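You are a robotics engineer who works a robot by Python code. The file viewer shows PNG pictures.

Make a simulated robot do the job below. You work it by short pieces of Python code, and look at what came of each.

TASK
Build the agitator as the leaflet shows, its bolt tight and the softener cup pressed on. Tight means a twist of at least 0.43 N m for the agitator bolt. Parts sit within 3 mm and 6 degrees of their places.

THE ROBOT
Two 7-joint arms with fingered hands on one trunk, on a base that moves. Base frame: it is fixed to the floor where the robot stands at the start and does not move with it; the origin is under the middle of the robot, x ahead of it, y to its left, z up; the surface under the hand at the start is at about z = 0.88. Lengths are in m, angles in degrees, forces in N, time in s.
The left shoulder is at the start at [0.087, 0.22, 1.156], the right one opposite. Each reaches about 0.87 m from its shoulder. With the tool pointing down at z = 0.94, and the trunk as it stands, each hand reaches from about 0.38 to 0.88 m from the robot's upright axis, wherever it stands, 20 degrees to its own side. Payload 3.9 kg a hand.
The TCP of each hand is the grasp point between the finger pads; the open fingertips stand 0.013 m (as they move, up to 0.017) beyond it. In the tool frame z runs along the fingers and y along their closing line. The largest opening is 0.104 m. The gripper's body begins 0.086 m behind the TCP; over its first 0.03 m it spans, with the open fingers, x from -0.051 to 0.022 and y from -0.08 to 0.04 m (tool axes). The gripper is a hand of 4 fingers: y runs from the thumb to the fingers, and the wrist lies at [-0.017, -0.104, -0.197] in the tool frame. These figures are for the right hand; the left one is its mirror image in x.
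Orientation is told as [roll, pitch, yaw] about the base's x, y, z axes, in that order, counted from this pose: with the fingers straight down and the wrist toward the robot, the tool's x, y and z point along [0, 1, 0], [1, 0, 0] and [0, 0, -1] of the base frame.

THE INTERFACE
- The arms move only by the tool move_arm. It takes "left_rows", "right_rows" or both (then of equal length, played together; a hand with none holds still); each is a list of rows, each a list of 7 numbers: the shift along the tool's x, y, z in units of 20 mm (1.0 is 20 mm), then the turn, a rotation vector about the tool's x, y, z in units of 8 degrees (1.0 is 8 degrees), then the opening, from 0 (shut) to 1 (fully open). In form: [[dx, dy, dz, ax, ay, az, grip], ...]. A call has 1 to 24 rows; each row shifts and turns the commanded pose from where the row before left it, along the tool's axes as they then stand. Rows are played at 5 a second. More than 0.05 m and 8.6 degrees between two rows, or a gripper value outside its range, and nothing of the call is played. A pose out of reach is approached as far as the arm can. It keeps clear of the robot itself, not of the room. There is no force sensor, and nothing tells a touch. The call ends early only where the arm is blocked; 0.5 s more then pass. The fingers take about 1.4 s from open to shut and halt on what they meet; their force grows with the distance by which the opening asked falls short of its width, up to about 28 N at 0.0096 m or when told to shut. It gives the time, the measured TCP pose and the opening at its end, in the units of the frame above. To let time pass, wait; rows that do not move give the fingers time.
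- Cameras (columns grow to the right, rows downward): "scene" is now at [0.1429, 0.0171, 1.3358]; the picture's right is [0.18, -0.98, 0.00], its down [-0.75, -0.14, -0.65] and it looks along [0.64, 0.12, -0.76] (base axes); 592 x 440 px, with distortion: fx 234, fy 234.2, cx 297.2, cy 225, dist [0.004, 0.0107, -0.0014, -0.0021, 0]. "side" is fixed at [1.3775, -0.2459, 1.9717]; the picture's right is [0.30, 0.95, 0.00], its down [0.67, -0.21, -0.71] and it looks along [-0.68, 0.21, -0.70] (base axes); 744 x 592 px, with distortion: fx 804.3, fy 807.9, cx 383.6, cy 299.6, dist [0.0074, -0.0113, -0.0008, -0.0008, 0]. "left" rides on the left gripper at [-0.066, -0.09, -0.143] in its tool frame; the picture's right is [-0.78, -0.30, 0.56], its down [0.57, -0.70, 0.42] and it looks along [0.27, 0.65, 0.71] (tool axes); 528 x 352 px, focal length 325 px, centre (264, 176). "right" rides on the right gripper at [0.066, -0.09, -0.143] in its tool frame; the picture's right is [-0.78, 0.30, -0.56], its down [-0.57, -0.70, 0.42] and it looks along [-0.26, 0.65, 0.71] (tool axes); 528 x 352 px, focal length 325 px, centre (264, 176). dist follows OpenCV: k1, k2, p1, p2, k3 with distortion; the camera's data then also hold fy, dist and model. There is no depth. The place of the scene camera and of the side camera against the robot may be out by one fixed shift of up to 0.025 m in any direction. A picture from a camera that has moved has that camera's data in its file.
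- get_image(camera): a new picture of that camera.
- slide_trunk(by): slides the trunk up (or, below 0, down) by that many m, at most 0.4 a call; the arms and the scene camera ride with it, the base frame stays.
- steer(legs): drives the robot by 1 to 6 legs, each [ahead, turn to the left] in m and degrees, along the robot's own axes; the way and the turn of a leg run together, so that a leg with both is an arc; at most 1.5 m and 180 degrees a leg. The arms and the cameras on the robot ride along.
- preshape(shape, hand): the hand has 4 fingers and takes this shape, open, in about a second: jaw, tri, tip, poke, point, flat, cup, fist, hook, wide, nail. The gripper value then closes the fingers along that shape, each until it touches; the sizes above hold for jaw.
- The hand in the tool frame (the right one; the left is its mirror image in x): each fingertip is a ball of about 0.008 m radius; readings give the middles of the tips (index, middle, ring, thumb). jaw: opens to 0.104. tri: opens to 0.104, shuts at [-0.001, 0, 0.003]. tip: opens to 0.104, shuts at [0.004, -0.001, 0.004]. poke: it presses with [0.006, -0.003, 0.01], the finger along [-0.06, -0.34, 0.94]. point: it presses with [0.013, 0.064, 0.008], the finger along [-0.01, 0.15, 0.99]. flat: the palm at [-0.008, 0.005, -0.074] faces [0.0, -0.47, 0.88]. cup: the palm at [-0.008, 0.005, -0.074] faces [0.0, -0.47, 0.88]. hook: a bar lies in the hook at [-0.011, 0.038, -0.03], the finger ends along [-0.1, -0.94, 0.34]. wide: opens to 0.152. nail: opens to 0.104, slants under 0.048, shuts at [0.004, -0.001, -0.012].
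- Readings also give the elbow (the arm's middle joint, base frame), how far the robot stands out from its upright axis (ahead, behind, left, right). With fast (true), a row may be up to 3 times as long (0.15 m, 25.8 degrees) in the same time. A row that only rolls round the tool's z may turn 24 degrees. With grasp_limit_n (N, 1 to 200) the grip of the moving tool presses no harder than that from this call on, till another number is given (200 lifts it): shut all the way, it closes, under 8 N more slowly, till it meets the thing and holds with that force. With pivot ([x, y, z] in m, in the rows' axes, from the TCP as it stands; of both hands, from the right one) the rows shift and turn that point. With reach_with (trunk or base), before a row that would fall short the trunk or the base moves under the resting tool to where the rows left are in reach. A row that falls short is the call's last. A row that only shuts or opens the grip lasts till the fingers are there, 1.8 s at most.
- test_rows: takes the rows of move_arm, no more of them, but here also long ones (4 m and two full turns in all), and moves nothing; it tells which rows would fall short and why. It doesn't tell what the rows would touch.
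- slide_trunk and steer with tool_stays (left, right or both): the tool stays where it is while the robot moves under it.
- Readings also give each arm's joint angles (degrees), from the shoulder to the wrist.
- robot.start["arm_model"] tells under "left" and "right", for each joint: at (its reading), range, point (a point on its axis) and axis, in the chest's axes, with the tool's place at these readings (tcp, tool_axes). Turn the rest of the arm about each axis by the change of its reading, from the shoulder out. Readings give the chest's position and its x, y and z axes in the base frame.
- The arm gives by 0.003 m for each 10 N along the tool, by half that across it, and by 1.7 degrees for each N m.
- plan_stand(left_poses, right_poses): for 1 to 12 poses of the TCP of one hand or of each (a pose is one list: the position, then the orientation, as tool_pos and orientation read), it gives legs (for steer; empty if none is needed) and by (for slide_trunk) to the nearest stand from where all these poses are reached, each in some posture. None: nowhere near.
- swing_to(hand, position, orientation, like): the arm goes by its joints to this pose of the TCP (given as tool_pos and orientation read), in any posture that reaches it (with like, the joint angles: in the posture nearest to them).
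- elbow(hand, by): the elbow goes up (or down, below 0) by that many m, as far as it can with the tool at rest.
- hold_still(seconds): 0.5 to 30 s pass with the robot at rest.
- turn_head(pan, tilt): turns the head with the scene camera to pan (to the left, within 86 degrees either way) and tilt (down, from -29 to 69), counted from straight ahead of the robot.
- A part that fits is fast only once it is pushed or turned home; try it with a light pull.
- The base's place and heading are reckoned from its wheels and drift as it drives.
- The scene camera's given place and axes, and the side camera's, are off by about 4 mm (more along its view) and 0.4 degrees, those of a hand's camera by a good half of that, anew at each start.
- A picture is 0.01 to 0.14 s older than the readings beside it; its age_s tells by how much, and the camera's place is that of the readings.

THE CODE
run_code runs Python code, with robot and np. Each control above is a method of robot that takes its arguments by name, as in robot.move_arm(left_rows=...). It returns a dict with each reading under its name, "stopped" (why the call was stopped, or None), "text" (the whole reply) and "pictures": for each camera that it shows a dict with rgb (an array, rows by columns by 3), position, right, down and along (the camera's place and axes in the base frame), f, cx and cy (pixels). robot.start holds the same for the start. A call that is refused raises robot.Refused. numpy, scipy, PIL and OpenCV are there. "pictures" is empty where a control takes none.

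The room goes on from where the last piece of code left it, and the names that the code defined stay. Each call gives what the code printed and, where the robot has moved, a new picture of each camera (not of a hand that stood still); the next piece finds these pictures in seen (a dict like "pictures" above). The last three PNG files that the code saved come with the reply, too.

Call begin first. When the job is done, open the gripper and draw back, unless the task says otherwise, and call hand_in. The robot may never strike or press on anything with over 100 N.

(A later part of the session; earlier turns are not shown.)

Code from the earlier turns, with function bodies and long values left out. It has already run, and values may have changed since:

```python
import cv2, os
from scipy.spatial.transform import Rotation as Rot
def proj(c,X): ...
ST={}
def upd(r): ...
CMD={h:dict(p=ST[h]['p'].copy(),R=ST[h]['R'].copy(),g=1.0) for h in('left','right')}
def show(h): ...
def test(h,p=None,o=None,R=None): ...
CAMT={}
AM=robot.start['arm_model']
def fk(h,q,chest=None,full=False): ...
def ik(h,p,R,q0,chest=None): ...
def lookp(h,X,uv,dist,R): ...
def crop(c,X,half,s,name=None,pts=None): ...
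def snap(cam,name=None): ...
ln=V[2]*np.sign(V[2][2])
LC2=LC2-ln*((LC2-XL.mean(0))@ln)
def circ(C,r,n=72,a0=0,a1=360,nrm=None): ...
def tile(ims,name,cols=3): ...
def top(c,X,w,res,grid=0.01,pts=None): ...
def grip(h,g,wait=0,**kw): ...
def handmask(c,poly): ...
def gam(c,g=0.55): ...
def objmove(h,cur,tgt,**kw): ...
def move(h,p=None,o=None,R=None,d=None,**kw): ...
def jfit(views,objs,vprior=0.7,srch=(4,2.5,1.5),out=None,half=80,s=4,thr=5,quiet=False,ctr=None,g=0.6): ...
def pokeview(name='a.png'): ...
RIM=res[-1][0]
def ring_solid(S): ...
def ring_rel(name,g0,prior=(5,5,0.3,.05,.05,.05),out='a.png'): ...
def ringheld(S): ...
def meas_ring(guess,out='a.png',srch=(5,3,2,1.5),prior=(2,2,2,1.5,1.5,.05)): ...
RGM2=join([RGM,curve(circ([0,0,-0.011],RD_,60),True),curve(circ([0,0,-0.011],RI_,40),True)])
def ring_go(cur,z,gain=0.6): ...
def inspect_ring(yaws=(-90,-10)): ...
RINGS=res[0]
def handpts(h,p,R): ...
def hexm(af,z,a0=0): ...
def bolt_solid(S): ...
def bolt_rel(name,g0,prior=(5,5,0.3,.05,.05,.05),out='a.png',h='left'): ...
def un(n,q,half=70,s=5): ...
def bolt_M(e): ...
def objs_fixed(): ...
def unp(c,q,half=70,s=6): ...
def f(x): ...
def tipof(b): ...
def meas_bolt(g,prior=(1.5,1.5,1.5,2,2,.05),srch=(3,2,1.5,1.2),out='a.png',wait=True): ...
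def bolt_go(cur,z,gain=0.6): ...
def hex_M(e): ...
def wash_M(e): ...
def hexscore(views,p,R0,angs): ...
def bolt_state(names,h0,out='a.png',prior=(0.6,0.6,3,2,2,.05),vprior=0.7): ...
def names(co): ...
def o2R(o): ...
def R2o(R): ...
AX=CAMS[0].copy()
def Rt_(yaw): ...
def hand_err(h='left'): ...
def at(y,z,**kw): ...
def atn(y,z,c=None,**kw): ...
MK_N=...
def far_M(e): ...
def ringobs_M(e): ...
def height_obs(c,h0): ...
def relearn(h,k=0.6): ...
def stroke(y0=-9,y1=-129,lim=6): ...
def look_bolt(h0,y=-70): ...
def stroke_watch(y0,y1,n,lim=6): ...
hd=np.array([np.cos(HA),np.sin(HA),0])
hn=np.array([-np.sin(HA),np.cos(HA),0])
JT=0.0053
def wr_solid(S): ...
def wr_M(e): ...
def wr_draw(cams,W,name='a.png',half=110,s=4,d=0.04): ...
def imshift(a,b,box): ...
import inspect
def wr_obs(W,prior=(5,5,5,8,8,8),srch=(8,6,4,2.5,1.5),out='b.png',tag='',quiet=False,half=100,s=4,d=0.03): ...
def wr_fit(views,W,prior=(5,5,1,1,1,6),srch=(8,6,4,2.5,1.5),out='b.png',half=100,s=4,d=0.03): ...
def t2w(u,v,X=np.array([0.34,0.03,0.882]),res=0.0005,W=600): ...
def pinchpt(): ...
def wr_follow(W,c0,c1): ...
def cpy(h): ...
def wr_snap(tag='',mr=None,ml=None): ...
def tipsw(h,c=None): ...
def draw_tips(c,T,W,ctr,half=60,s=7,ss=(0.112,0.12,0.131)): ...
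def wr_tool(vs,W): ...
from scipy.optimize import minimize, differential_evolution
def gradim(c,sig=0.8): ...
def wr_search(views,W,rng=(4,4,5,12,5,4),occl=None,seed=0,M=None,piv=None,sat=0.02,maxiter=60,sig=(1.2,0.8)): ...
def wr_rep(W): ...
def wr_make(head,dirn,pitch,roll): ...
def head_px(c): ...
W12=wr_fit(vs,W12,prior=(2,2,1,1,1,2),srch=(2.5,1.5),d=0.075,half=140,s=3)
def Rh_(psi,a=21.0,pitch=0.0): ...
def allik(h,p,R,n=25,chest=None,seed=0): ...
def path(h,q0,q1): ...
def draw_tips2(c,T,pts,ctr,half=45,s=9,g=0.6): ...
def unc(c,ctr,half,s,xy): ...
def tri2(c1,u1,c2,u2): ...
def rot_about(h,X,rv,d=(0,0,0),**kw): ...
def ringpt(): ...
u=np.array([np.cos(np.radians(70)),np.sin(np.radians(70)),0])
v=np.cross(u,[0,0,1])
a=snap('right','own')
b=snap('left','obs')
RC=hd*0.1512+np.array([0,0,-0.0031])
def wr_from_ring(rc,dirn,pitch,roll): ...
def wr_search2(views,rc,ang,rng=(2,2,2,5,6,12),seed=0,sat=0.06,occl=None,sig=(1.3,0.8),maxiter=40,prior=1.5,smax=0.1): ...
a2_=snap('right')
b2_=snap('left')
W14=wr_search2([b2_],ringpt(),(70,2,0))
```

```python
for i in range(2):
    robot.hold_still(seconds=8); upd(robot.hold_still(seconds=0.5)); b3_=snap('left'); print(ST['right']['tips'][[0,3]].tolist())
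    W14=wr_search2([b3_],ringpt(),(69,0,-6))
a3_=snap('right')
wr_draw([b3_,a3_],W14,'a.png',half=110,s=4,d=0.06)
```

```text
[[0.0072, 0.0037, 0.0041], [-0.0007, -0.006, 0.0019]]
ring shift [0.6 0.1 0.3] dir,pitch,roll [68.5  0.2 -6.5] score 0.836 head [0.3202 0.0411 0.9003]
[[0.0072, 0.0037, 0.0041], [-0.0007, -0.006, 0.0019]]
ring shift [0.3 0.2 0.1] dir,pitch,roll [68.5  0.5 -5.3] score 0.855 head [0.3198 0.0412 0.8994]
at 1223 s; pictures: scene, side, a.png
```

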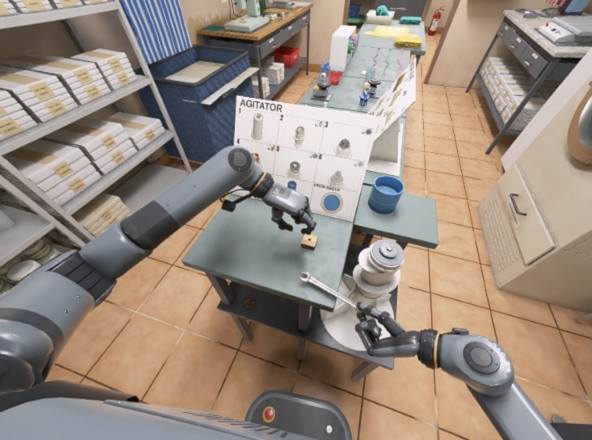

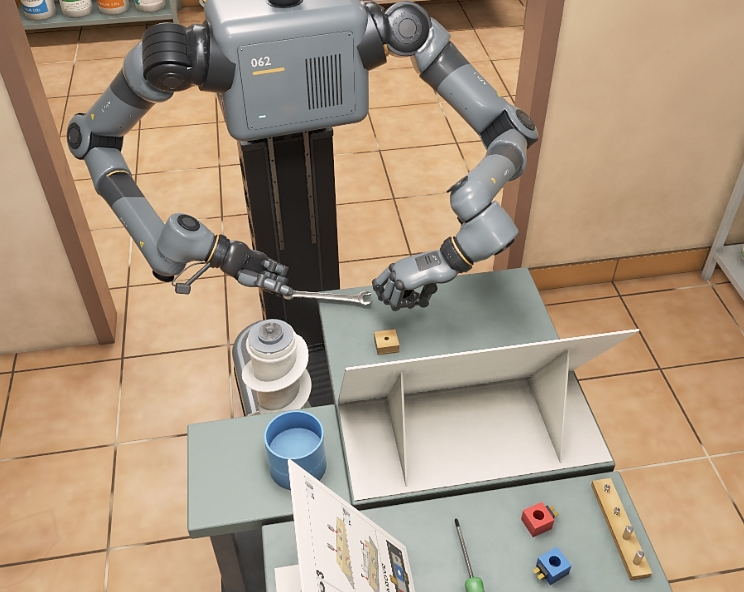

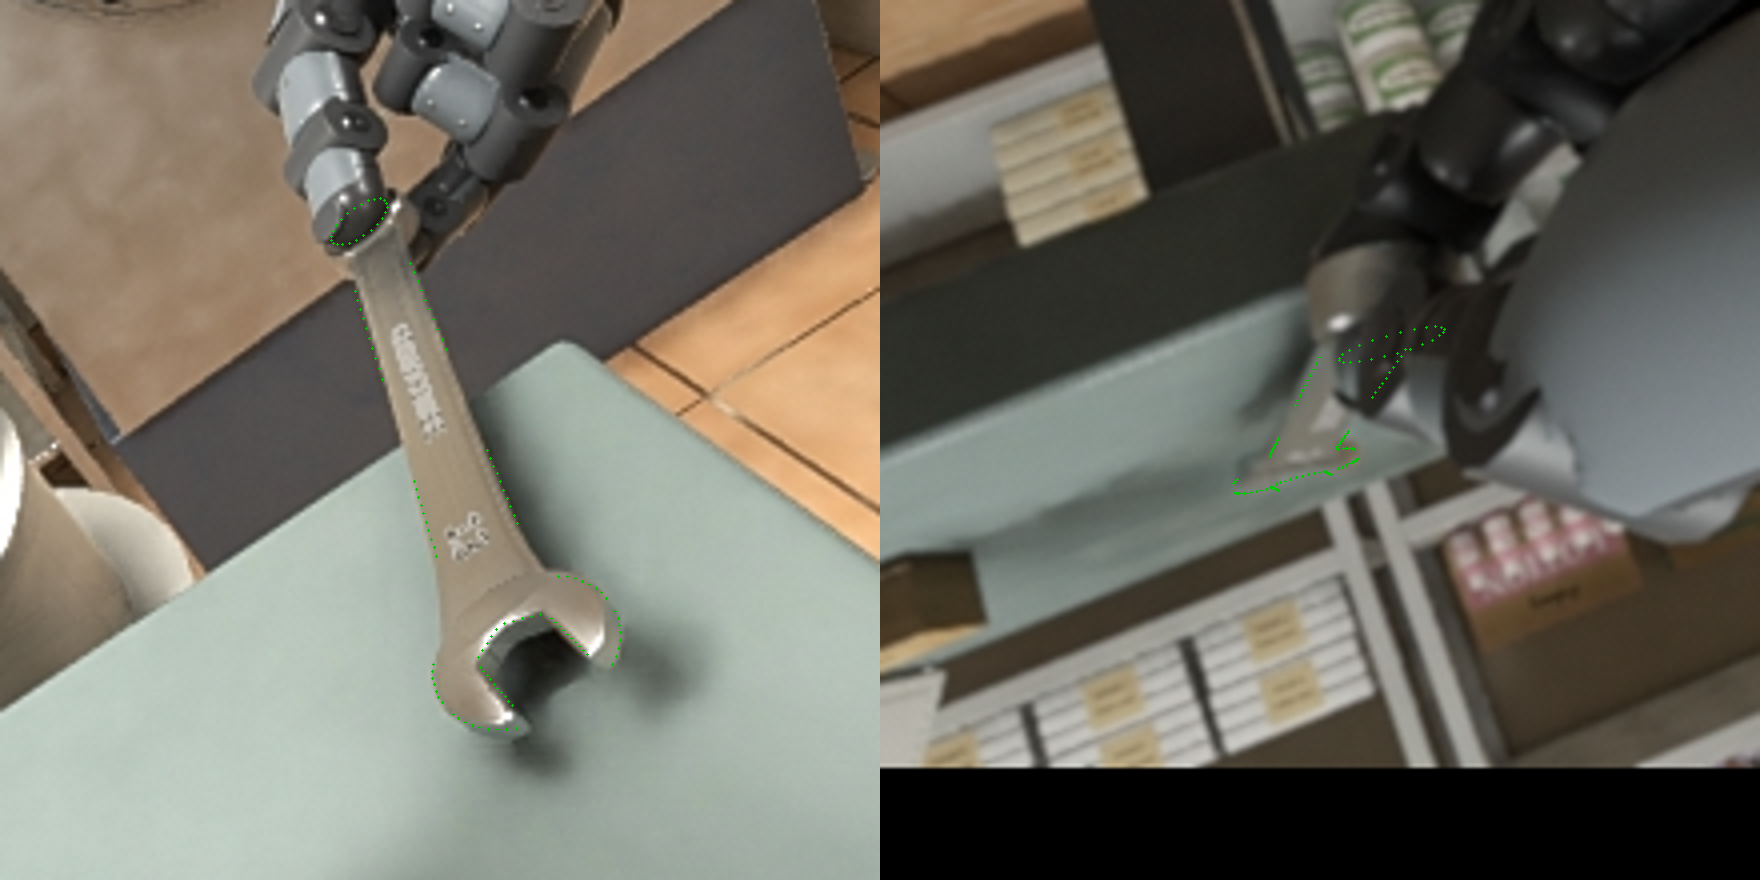

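```python
c_=CMD['right']; WH=(c_['R'].T@(W14[0]-c_['p']),c_['R'].T@W14[1]); RP=c_['R'].T@(wr_search2.rc-c_['p']); print(WH[0],RP)
PICK=dict(p=c_['p'].copy(),R=c_['R'].copy(),W=W14)
def wr_tcp(head,opening,pitch=0,roll=0):
    W=wr_make(head,opening-14.7,pitch,roll); R=W[1]@WH[1].T; return W[0]-R@WH[0],R
HZ=0.9595
q=np.array(ST['right']['q'])
for op in (69,99,129,139,129,109,89,69,49,39,29):
    p,R=wr_tcp([AX[0],AX[1],HZ],op); q,e=ik('right',p,R,q); lo,hi=np.array(AM['right']['range']).T; P=fk('right',q,None,True)[2]
    print(op,p.round(3),q.round(0),round(e,1),'margin',np.minimum(q-lo,hi-q).min().round(),'elbow',P[3].round(2),'wrist',P[5].round(2),'cam',(p+R@CAMT['right']['p']).round(2))
```

```text
[-0.0512  0.0337  0.1376] [ 0.0033 -0.0008  0.0008]
69 [ 0.313 -0.278  0.958] [-37.  45.  11. 115. -73.  55. -36.] 0.0 margin 29.0 elbow [-0.17 -0.42  1.08] wrist [ 0.17 -0.42  1.06] cam [ 0.24 -0.44  0.99]
99 [ 0.385 -0.307  0.958] [ -2.  58.  -6.  80. -60.  85. -55.] 0.0 margin 30.0 elbow [-0.01 -0.47  1.09] wrist [ 0.33 -0.5   1.06] cam [ 0.41 -0.48  0.99]
129 [ 0.463 -0.296  0.958] [ 49.  46. -46.  21. -63. 115. -89.] 0.0 margin 0.0 elbow [ 0.2  -0.38  1.14] wrist [ 0.51 -0.49  1.06] cam [ 0.57 -0.44  0.99]
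139 [ 0.486 -0.284  0.958] [  68.   41. -147.   15.   19.  115. -106.] 20.2 margin 0.0 elbow [ 0.23 -0.35  1.17] wrist [ 0.55 -0.46  1.07] cam [ 0.61 -0.41  0.99]
129 [ 0.463 -0.296  0.958] [  75.   52. -144.   38.   17.  103. -105.] 0.0 margin 3.0 elbow [ 0.22 -0.39  1.22] wrist [ 0.51 -0.49  1.06] cam [ 0.57 -0.44  0.99]
109 [ 0.412 -0.308  0.958] [  86.   76. -145.   79.   15.   75. -103.] 0.0 margin 2.0 elbow [ 0.15 -0.46  1.3 ] wrist [ 0.39 -0.51  1.06] cam [ 0.46 -0.48  0.99]
89 [ 0.36  -0.302  0.958] [  89.   98. -147.  107.   15.   50. -102.] 0.0 margin 0.0 elbow [ 0.05 -0.5   1.33] wrist [ 0.27 -0.48  1.06] cam [ 0.35 -0.48  0.99]
69 [ 0.313 -0.278  0.958] [  85.  115. -147.  133.   32.   26. -120.] 0.0 margin 0.0 elbow [-0.03 -0.5   1.33] wrist [ 0.17 -0.42  1.06] cam [ 0.24 -0.44  0.99]
49 [ 0.277 -0.24   0.958] [  82.  104. -147.  144.   95.   34. -172.] 46.8 margin 0.0 elbow [ 0.02 -0.5   1.32] wrist [ 0.11 -0.36  1.01] cam [ 0.16 -0.37  0.99]
39 [ 0.265 -0.217  0.958] [  79.   95. -147.  144.  105.   49. -172.] 80.7 margin 0.0 elbow [ 0.06 -0.5   1.31] wrist [ 0.1  -0.33  1.  ] cam [ 0.12 -0.32  0.99]
29 [ 0.257 -0.192  0.958] [  91.   32. -146.  144.  164.  105. -167.] 47.3 margin 0.0 elbow [ 0.27 -0.28  1.27] wrist [ 0.06 -0.21  1.  ] cam [ 0.1  -0.27  0.99]
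at 1223 s; pictures: none, as the robot has not moved
```

```python
q=np.array([-37,45,11,115,-73,55,-36.])
for op in (59,49,39,29,19):
    p,R=wr_tcp([AX[0],AX[1],HZ],op); q,e=ik('right',p,R,q); P=fk('right',q,None,True)[2]
    print(op,p.round(3),q.round(0),round(e,1),'margin',np.minimum(q-lo,hi-q).min().round(),'elbow',P[3].round(2),'wrist',P[5].round(2))
def od(op): return np.array([np.cos(np.radians(op)),np.sin(np.radians(op)),0])
p,R=wr_tcp([0.320,0.035,0.93],83.2); move('right',p,R=R,learn=False,step=0.012,ang=3)
p,R=wr_tcp([0.325,-0.05,0.985],80); move('right',p,R=R,learn=False,step=0.012,ang=3)
OP=69.0
p,R=wr_tcp(np.array([AX[0],AX[1],0.98])-0.022*od(OP),OP); move('right',p,R=R,learn=False,step=0.012,ang=3); show('right')
Xl=AX+[0,0,0.005]
for o_,uv,ds in (([0,-15,-95],(430,150),0.22),([0,-10,-90],(425,150),0.21)):
    R_=o2R(o_);p_=lookp('left',Xl,uv,ds,R_); print(p_,p_+R_@CAMT['left']['p'],test('left',p_,R=R_)[:250])
```

```text
59 [ 0.294 -0.261  0.958] [-45.  40.  10. 124. -80.  44. -29.] 0.0 margin 20.0 elbow [-0.21 -0.4   1.09] wrist [ 0.13 -0.37  1.06]
49 [ 0.277 -0.24   0.958] [-51.  35.   7. 132. -93.  34. -18.] 0.0 margin 12.0 elbow [-0.24 -0.37  1.1 ] wrist [ 0.09 -0.32  1.06]
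39 [ 0.265 -0.217  0.958] [ -56.   22.    2.  139. -115.   32.   -5.] 0.0 margin 5.0 elbow [-0.27 -0.3   1.09] wrist [ 0.07 -0.27  1.06]
29 [ 0.257 -0.192  0.958] [ -62.    6.   -8.  143. -135.   30.   -1.] 0.0 margin 1.0 elbow [-0.29 -0.21  1.09] wrist [ 0.06 -0.21  1.06]
19 [ 0.253 -0.166  0.958] [ -66.   -1.  -19.  144. -161.   24.   15.] 6.1 margin 0.0 elbow [-0.29 -0.16  1.1 ] wrist [ 0.06 -0.15  1.05]
right p [ 0.3066 -0.2985  0.9799] o [-87.   51.4 121.8] gap 0.0 q [-38.9, 45.9, 16.8, 115.6, -69.7, 59.1, -35.1] elb [-0.1785, -0.4256, 1.0909] t 1228.6
[ 0.5032 -0.1341  0.9926] [ 0.4512 -0.0076  1.1092] every row is in reach
left fingertips at the last pose, as now bent (base frame): [[0.493, -0.15, 1.009], [0.515, -0.122, 1.036], [0.535, -0.118, 1.042], [0.504, -0.112, 0.999]]
[ 0.4972 -0.1338  0.9869] [ 0.4343 -0.0229  1.1137] every row is in reach
left fingertips at the last pose, as now bent (base frame): [[0.488, -0.151, 1.002], [0.508, -0.124, 1.031], [0.527, -0.118, 1.039], [0.496, -0.112, 0.996]]
at 1229 s; pictures: scene, right, side
```

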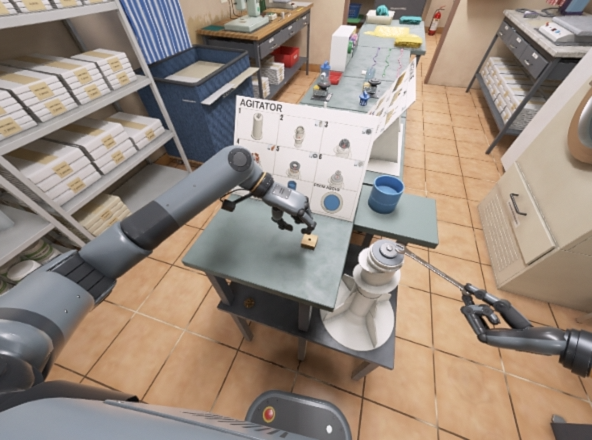

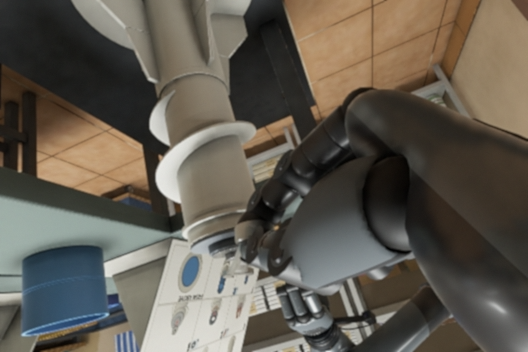

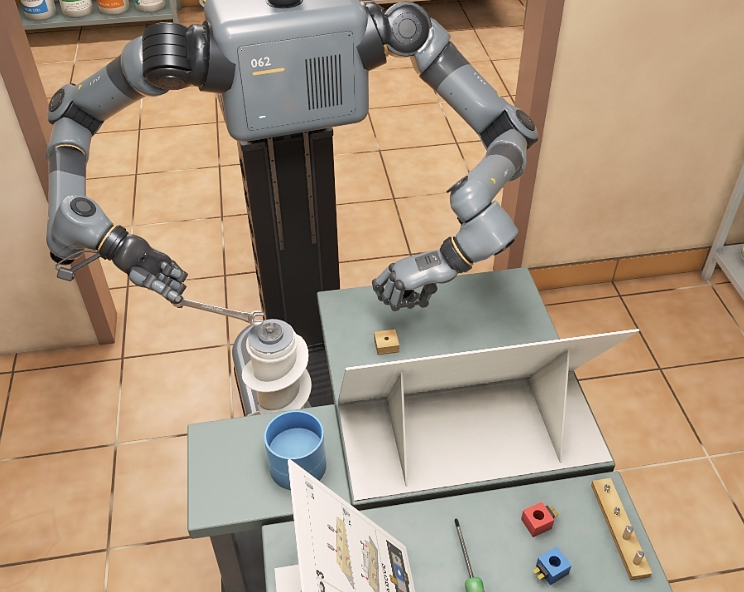

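```python
R_=o2R([0,-15,-85]);p_=lookp('left',Xl,(425,140),0.22,R_); H=handpts('left',p_,R_)
print(p_,p_+R_@CAMT['left']['p'],LC2,ln); Lp=np.array(LC2).reshape(-1,3)[0]; print('leaflet dist',((H-Lp)@ln).round(3), ((CMD['left']['p']-Lp)@ln))
if np.abs((H-Lp)@ln).min()>0.02:
    move('left',[0.44,0.02,1.01],R=R_); move('left',p_,R=R_); robot.hold_still(seconds=0.5); show('left')
    b=handmask(snap('left','obs'),MK_N); a=snap('right','own')
    def ringpt(): return CMD['right']['p']+CMD['right']['R']@RP
    W15=wr_search2([b],ringpt(),(OP-14.7,0,0))
    wr_draw([b,a],W15,'a.png',half=70,s=6,d=0.0)
```

```text
[ 0.4984 -0.1126  0.9877] [0.4252 0.0029 1.1044] [0.6333 0.1221 1.014 ] [-0.8591  0.1117  0.4994]
leaflet dist [0.03  0.024 0.069 0.056 0.102 0.131 0.094 0.089 0.133 0.12  0.166 0.195 0.224] 0.15291653484611595
left p [ 0.499  -0.1137  0.989 ] o [  0.1 -15.1 -85.2] gap 0.0243 q [53.3, 19.9, -41.1, 81.2, 80.0, -62.2, -36.5] elb [0.2307, 0.2601, 1.1037] t 1231.3
ring shift [ 1.  -0.2  0.9] dir,pitch,roll [56.3  1.4 -0.1] score 0.706 head [ 0.3923 -0.1753  0.9771]
at 1232 s; pictures: scene, left, side, a.png
```

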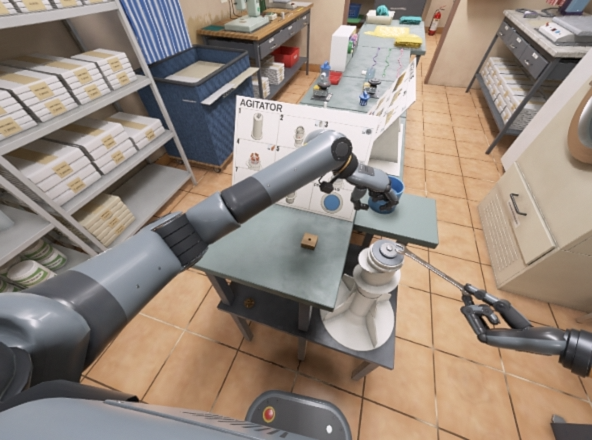

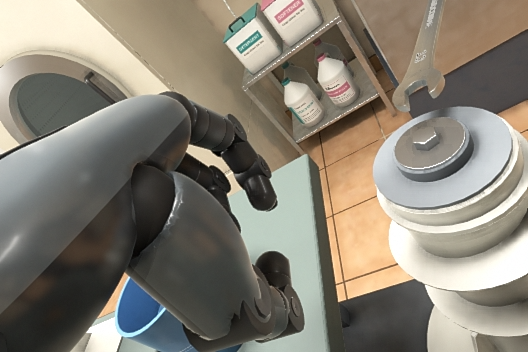

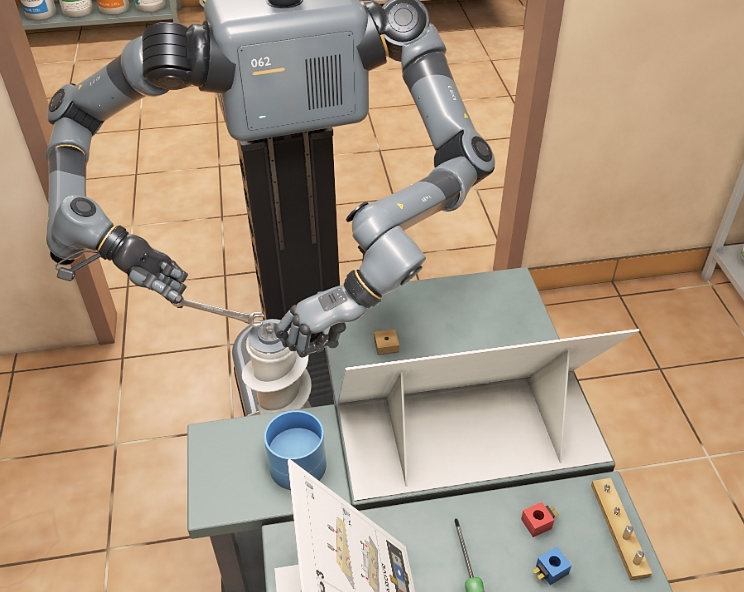

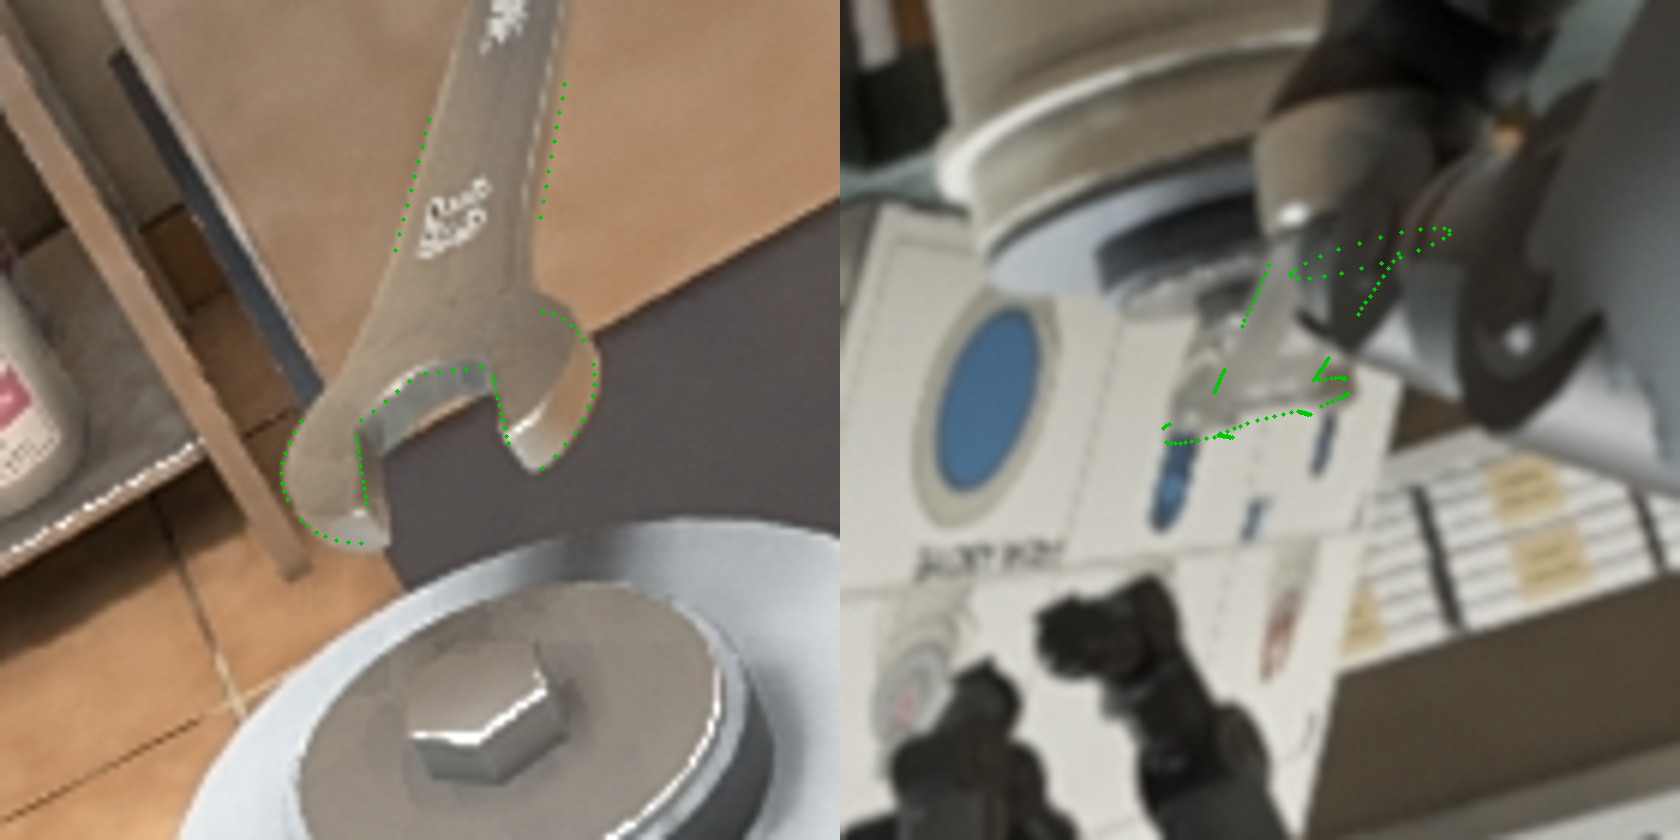

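```python
pb,Rb,hexa=bolt_state([b],0.0033,out='a.png',prior=(0.1,0.1,0.1,.1,.1,.05),vprior=1.5)
print('shift',jfit.shift*1000); LSH=jfit.shift[0].copy()
def lsnap(name='obs'):
    c=handmask(snap('left',name),MK_N); c['position']=np.array(c['position'])+LSH; return c
b=lsnap()
W15=wr_search2([b],ringpt(),(OP-14.7+2,1,0),rng=(2,2,2,2,2,8))
def rel(W,op):
    d=W[0]-np.array([AX[0],AX[1],0.9538+JT]);o=od(op);n=np.cross([0,0,1],o)
    print('along',round(d@o*1000,1),'lateral(+left)',round(d@n*1000,1),'above washer',round(d[2]*1000,1),'opening',np.degrees(np.arctan2(W[1][1,0],W[1][0,0])).round(1))
rel(W15,OP)
```

```text
washer top - boss top mm [-0.  -0.   3.3] tilt [-0. -0.] hex 20.0 contrast 1.19
shift [[-0.1414 -1.3796 -0.8664]]
ring shift [ 0.7 -0.3  0.9] dir,pitch,roll [56.1  1.4 -0.2] score 0.702 head [ 0.3924 -0.1757  0.9771]
along -20.8 lateral(+left) 3.9 above washer 18.0 opening 70.8
at 1232 s; pictures: a.png
```

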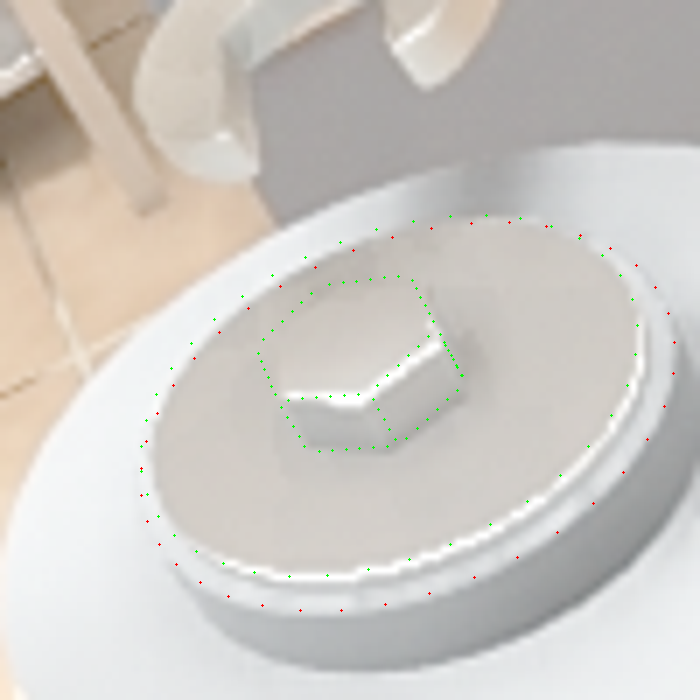

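```python
def hexview(c,ang,z=0.9603,w=0.03,res=0.00005,ctr=None):
    X=np.array([AX[0],AX[1],z]) if ctr is None else np.array([ctr[0],ctr[1],z]); r=0.013/np.sqrt(3)
    pts=np.vstack([np.linspace(X+r*od(ang+60*i),X+r*od(ang+60*i+60),12) for i in range(6)])
    return top(c,X,w,res,grid=0,pts=pts)
cs=dict(b); I=b['rgb'].astype(np.float32); cs['rgb']=np.clip((I-90)*2.0,0,255).astype(np.uint8)
tile([hexview(cs,9),hexview(cs,15),top(cs,np.array([AX[0],AX[1],0.9538]),0.06,0.0001,grid=0,pts=circ([AX[0],AX[1],0.9538],0.02,60))],'a.png')
```

```text
at 1232 s; pictures: a.png
```

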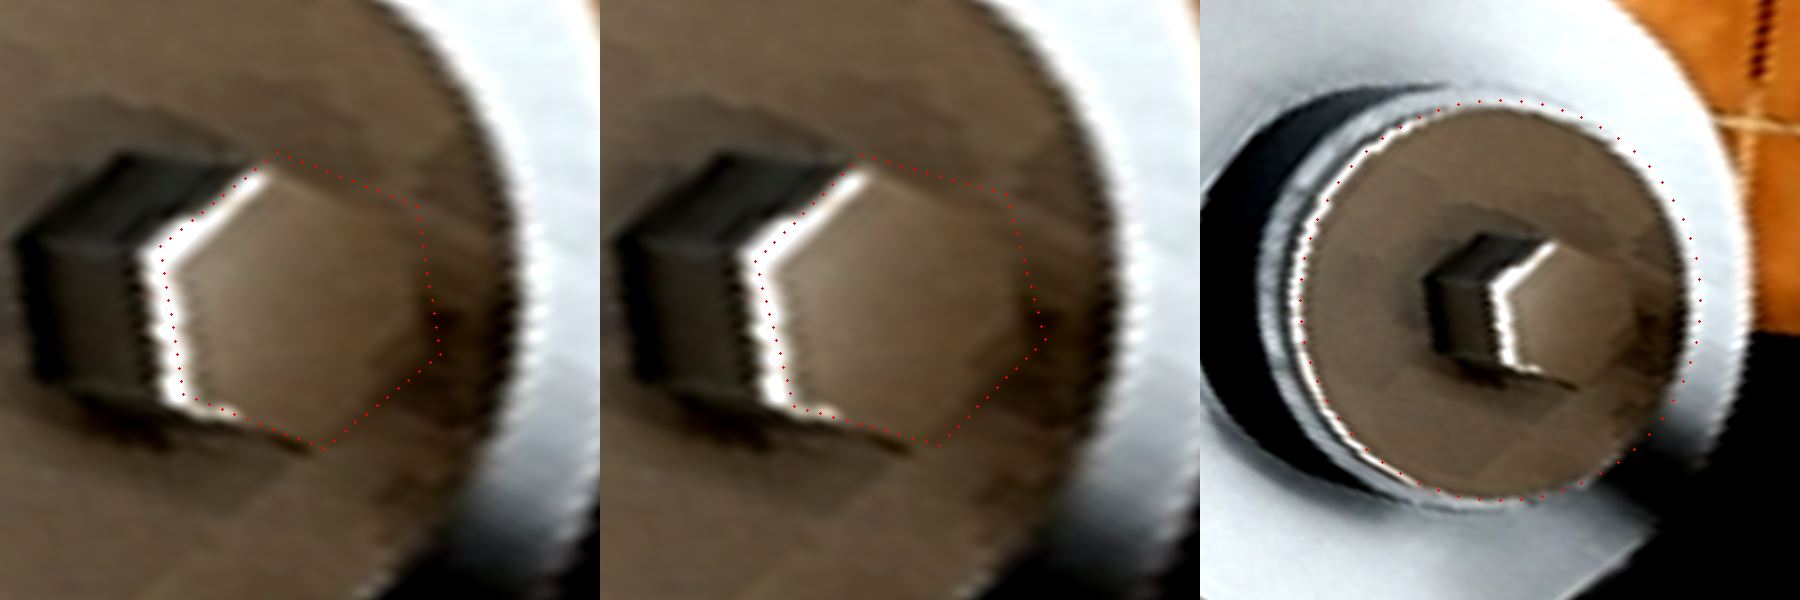

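```python
LSH=LSH+np.array([0.0003,-0.0008,0])
def wr_meas(W,rng=(2,2,2,2,2,8),draw=True,seed=0):
    global b,a
    b=lsnap(); a=snap('right','own')
    h=W[1]@hd; n=W[1]@hn; ang=(np.degrees(np.arctan2(-h[1],-h[0])),np.degrees(np.arcsin(h[2])),np.degrees(np.arcsin(n[2])))
    def occl(c,P):
        v=np.array(c['position'])-P;v/=np.linalg.norm(v,axis=1)[:,None];S=P[:,None]+np.linspace(0.0005,0.03,60)[None,:,None]*v[:,None]
        return ~((np.hypot(S[...,0]-AX[0],S[...,1]-AX[1])<0.0075)&(S[...,2]<0.9606)).any(1)
    Wn=wr_search2([b],ringpt(),ang,rng=rng,occl=occl,seed=seed); rel(Wn,OP)
    if draw: wr_draw([b,a],Wn,'a.png',half=52,s=8,d=-0.006)
    return Wn
def wr_go(W,along,above,op=None,lat=0,pitch=0,roll=0,gain=1.0,**kw):
    op=OP if op is None else op; o=od(op)
    tg=wr_make(np.array([AX[0],AX[1],0.9538+JT+above*1e-3])+o*along*1e-3+np.cross([0,0,1],o)*lat*1e-3,op-14.7,pitch,roll)
    c0=cpy('right'); objmove('right',W,tg,**kw); return wr_follow(W,c0,cpy('right'))
W15=(W15[0]+[0.0003,-0.0008,0],W15[1])
Wg=wr_go(W15,-19,4,n=6); robot.hold_still(seconds=0.5)
W16=wr_meas(Wg)
```

```text
ring shift [ 0.8 -0.   0.8] dir,pitch,roll [54.5  0.  -0.9] score 0.719 head [ 0.3962 -0.174   0.963 ]
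along -17.9 lateral(+left) 1.0 above washer 3.9 opening 69.2
at 1234 s; pictures: scene, right, side, a.png
```

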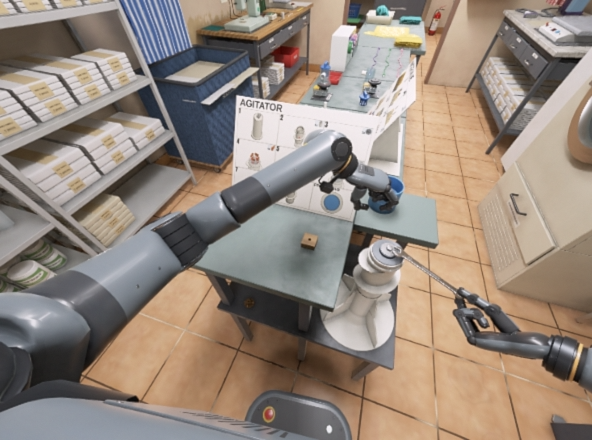

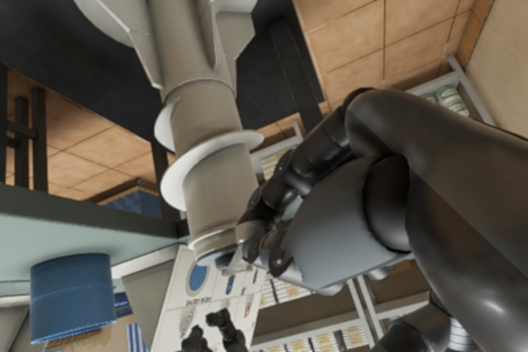

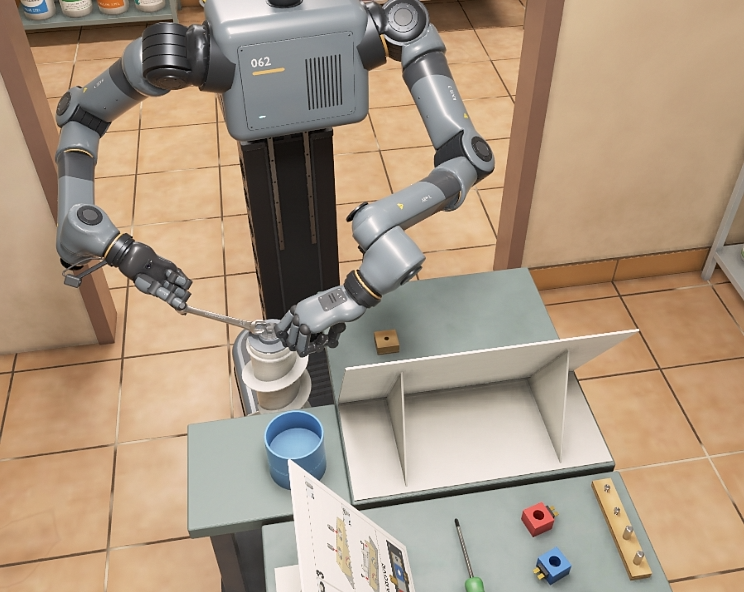

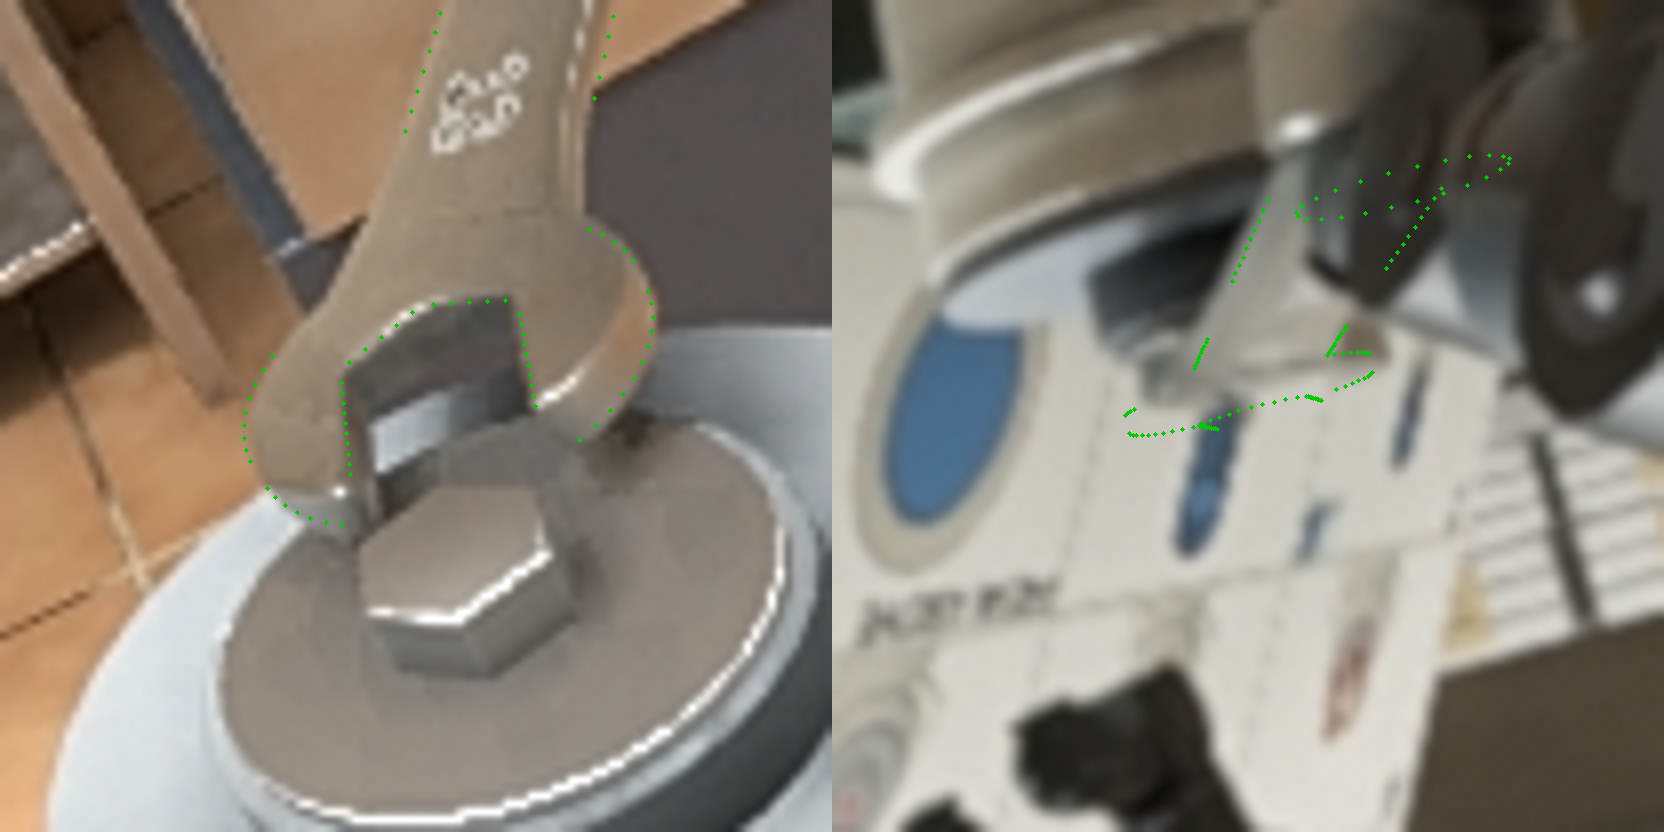

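```python
def rview(a,W,half=36,s=12,sh=(0,0)):
    ct=np.array([AX[0],AX[1],0.952]);im=crop(gam(a,0.6),ct,half,s).copy();o_=np.round(proj(a,ct)-half)-np.array(sh)
    def dr(P,col):
        for u in np.atleast_2d(proj(a,P)): cv2.circle(im,tuple(int(round(t)) for t in (u-o_+0.5)*s-0.5),2,col,-1)
    dr(circ([AX[0],AX[1],0.951],0.0215,40),(255,0,0)); dr(circ([AX[0],AX[1],0.9538],0.02,40),(255,255,0)); dr(circ(RIM,0.041,60),(0,0,255)); dr(circ([AX[0],AX[1],RZ_D],0.039,60),(255,0,255))
    M=wr_M(W[1].T@(np.array(a['position'])-W[0]));dr(W[0]+M[0]@W[1].T,(0,220,0)); return im
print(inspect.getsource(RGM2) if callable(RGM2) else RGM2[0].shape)
zs=sorted(set((RGM2(np.array([0.1,0,0.1])) if callable(RGM2) else RGM2)[0][:,2].round(4))); print(zs, RINGS[0])
RZ_D=RINGS[0][2]+zs[1] if len(zs)>2 else 0.943
tile([rview(a,W16),crop(gam(a,0.6),np.array([AX[0],AX[1],0.952]),36,12)],'a.png')
```

```text
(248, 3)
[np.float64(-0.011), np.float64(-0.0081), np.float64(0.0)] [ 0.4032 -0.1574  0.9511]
at 1234 s; pictures: a.png
```

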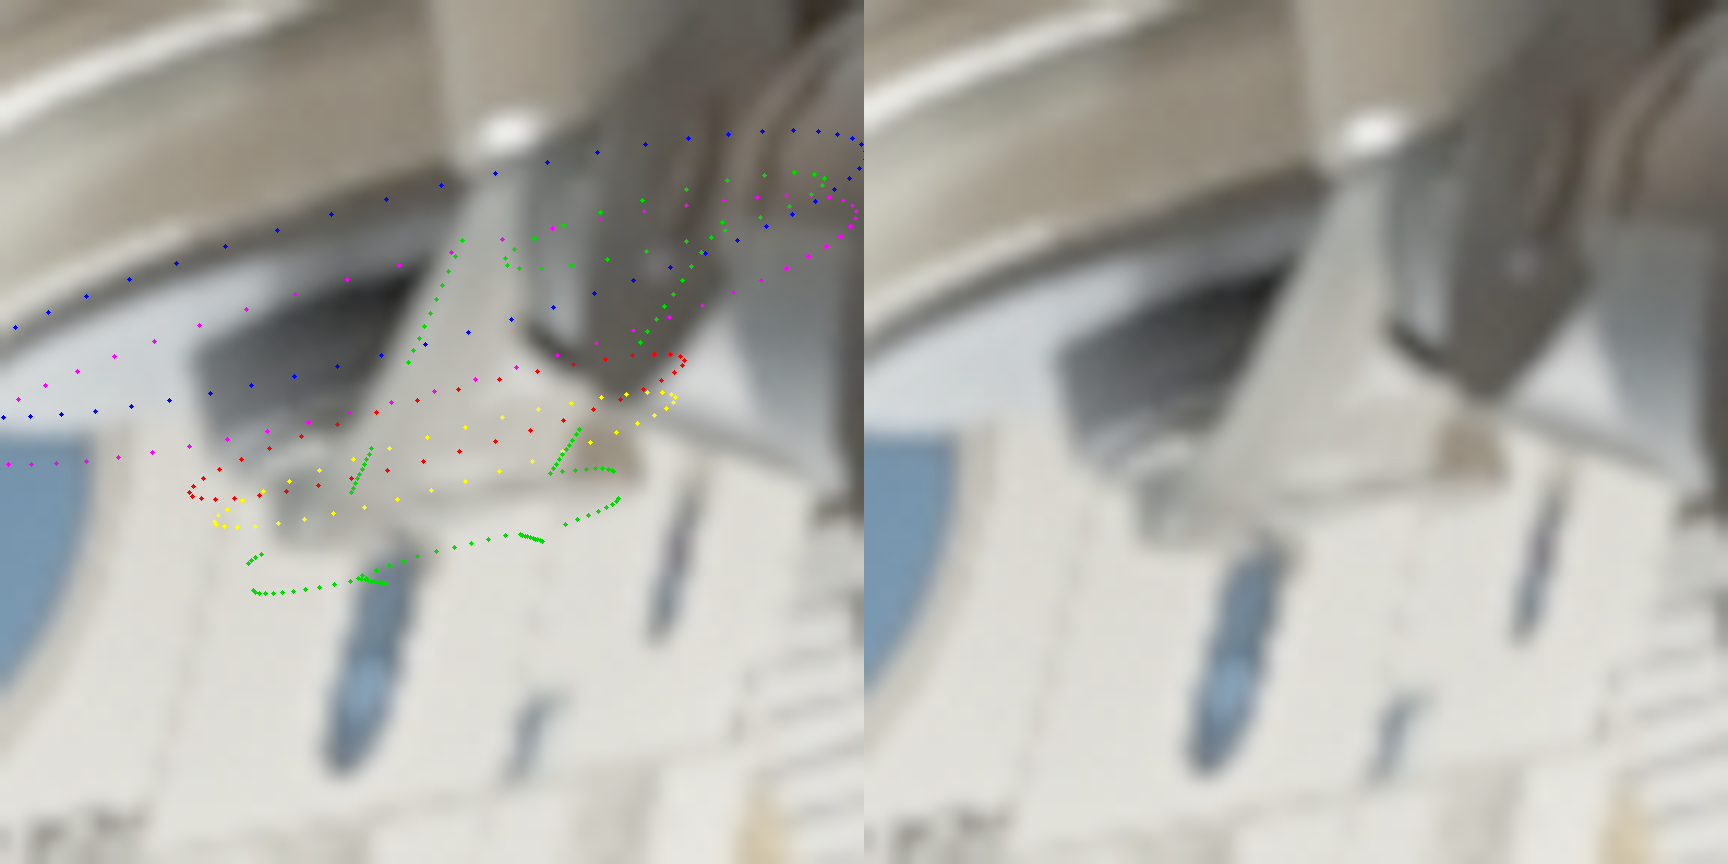

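```python
o=od(OP);n_=np.cross([0,0,1],o)
c0=cpy('right'); move('right',d=-0.0007*n_+[0,0,-0.0028]+0.002*o,n=3,learn=False); robot.hold_still(seconds=0.5)
W17=wr_meas(wr_follow(W16,c0,cpy('right')))
```

```text
ring shift [-0.1  0.4 -0.1] dir,pitch,roll [54.1 -0.4 -0.5] score 0.698 head [ 0.3975 -0.1726  0.9604]
along -16.1 lateral(+left) 0.2 above washer 1.3 opening 68.8
at 1235 s; pictures: scene, right, side, a.png
```

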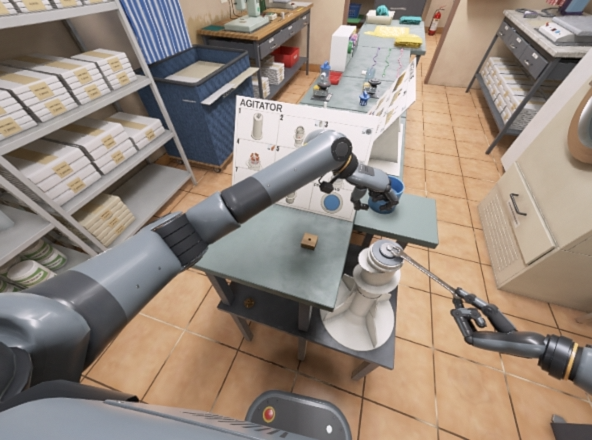

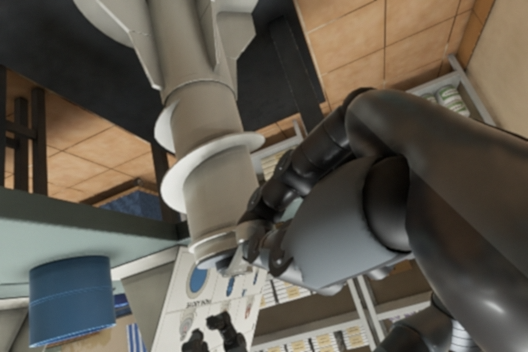

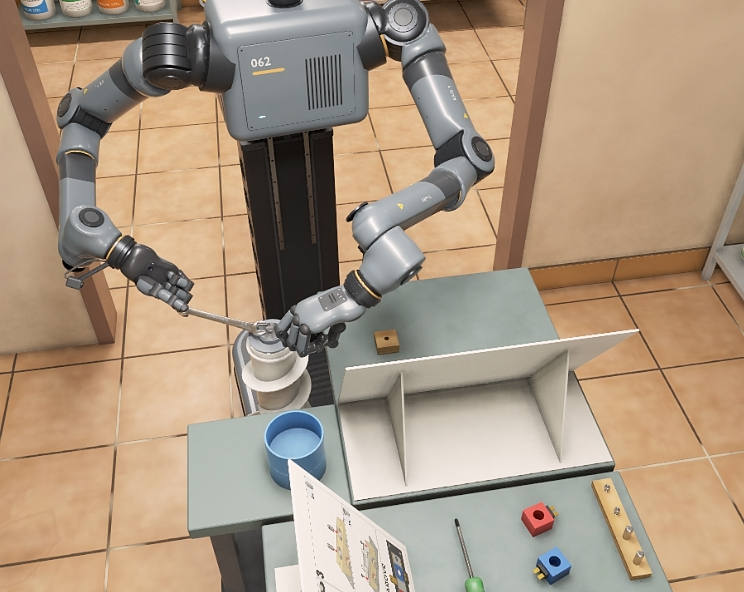

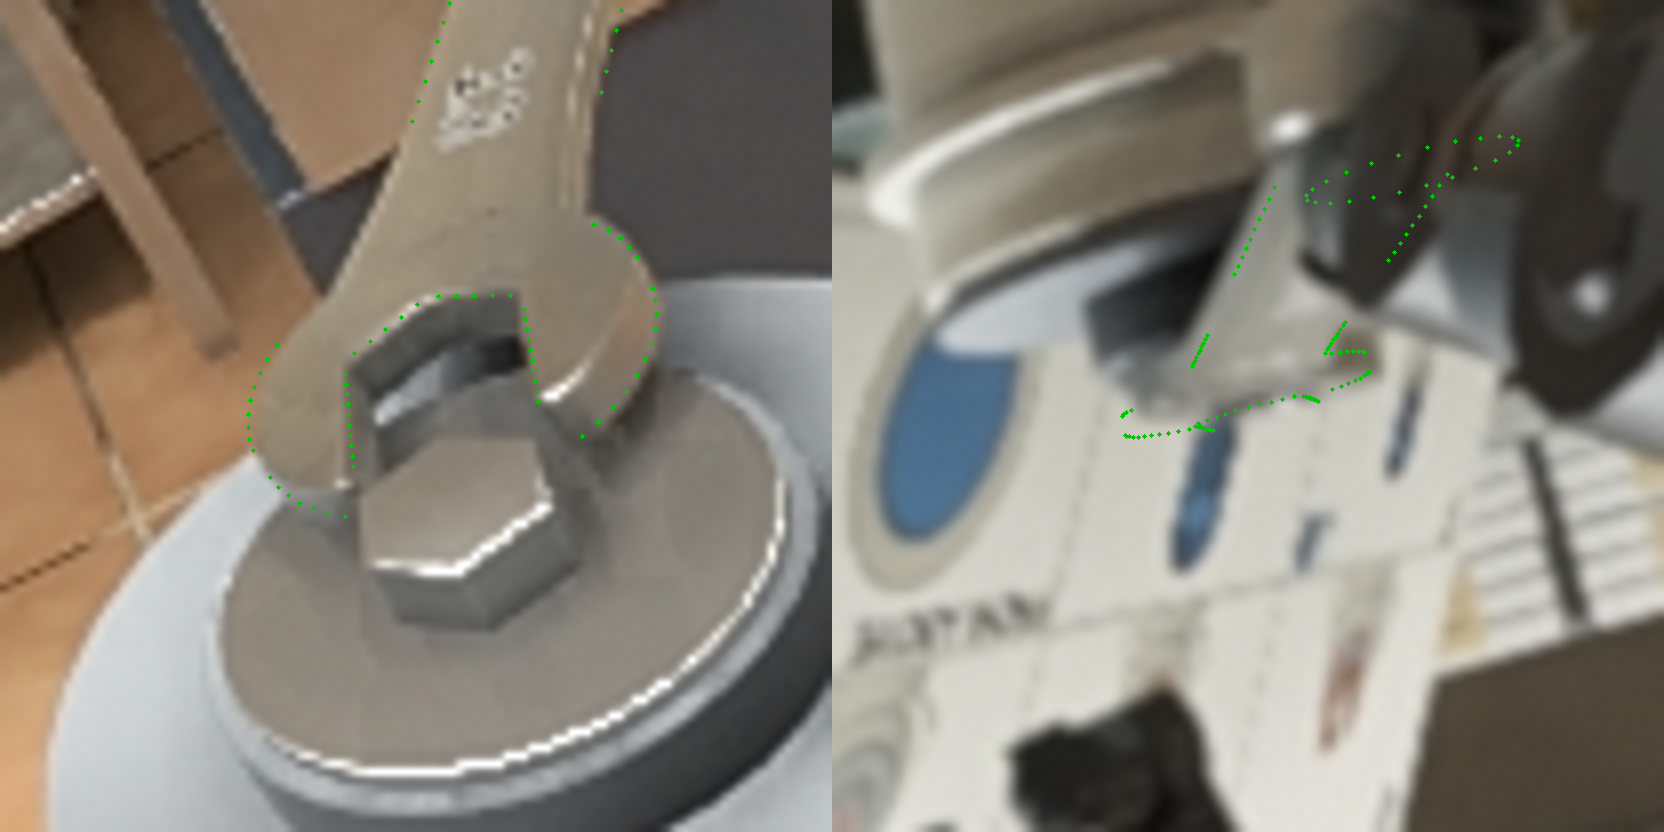

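```python
c0=cpy('right'); move('right',d=0.006*o+[0,0,-0.0005],n=4,learn=False); robot.hold_still(seconds=0.5)
W18=wr_meas(wr_follow(W17,c0,cpy('right'))); print(ST['right']['tips'][[0,3]].tolist(),(ST['right']['p']-CMD['right']['p'])*1000)
```

```text
ring shift [ 0.9 -0.7  0.5] dir,pitch,roll [54.8 -1.8 -4.2] score 0.713 head [ 0.3993 -0.1673  0.9643]
along -10.5 lateral(+left) 0.5 above washer 5.2 opening 69.4
[[0.007, 0.003, 0.0032], [0.0004, -0.0058, 0.0023]] [-0.6245 -3.3483 -0.7997]
at 1237 s; pictures: scene, side, a.png
```

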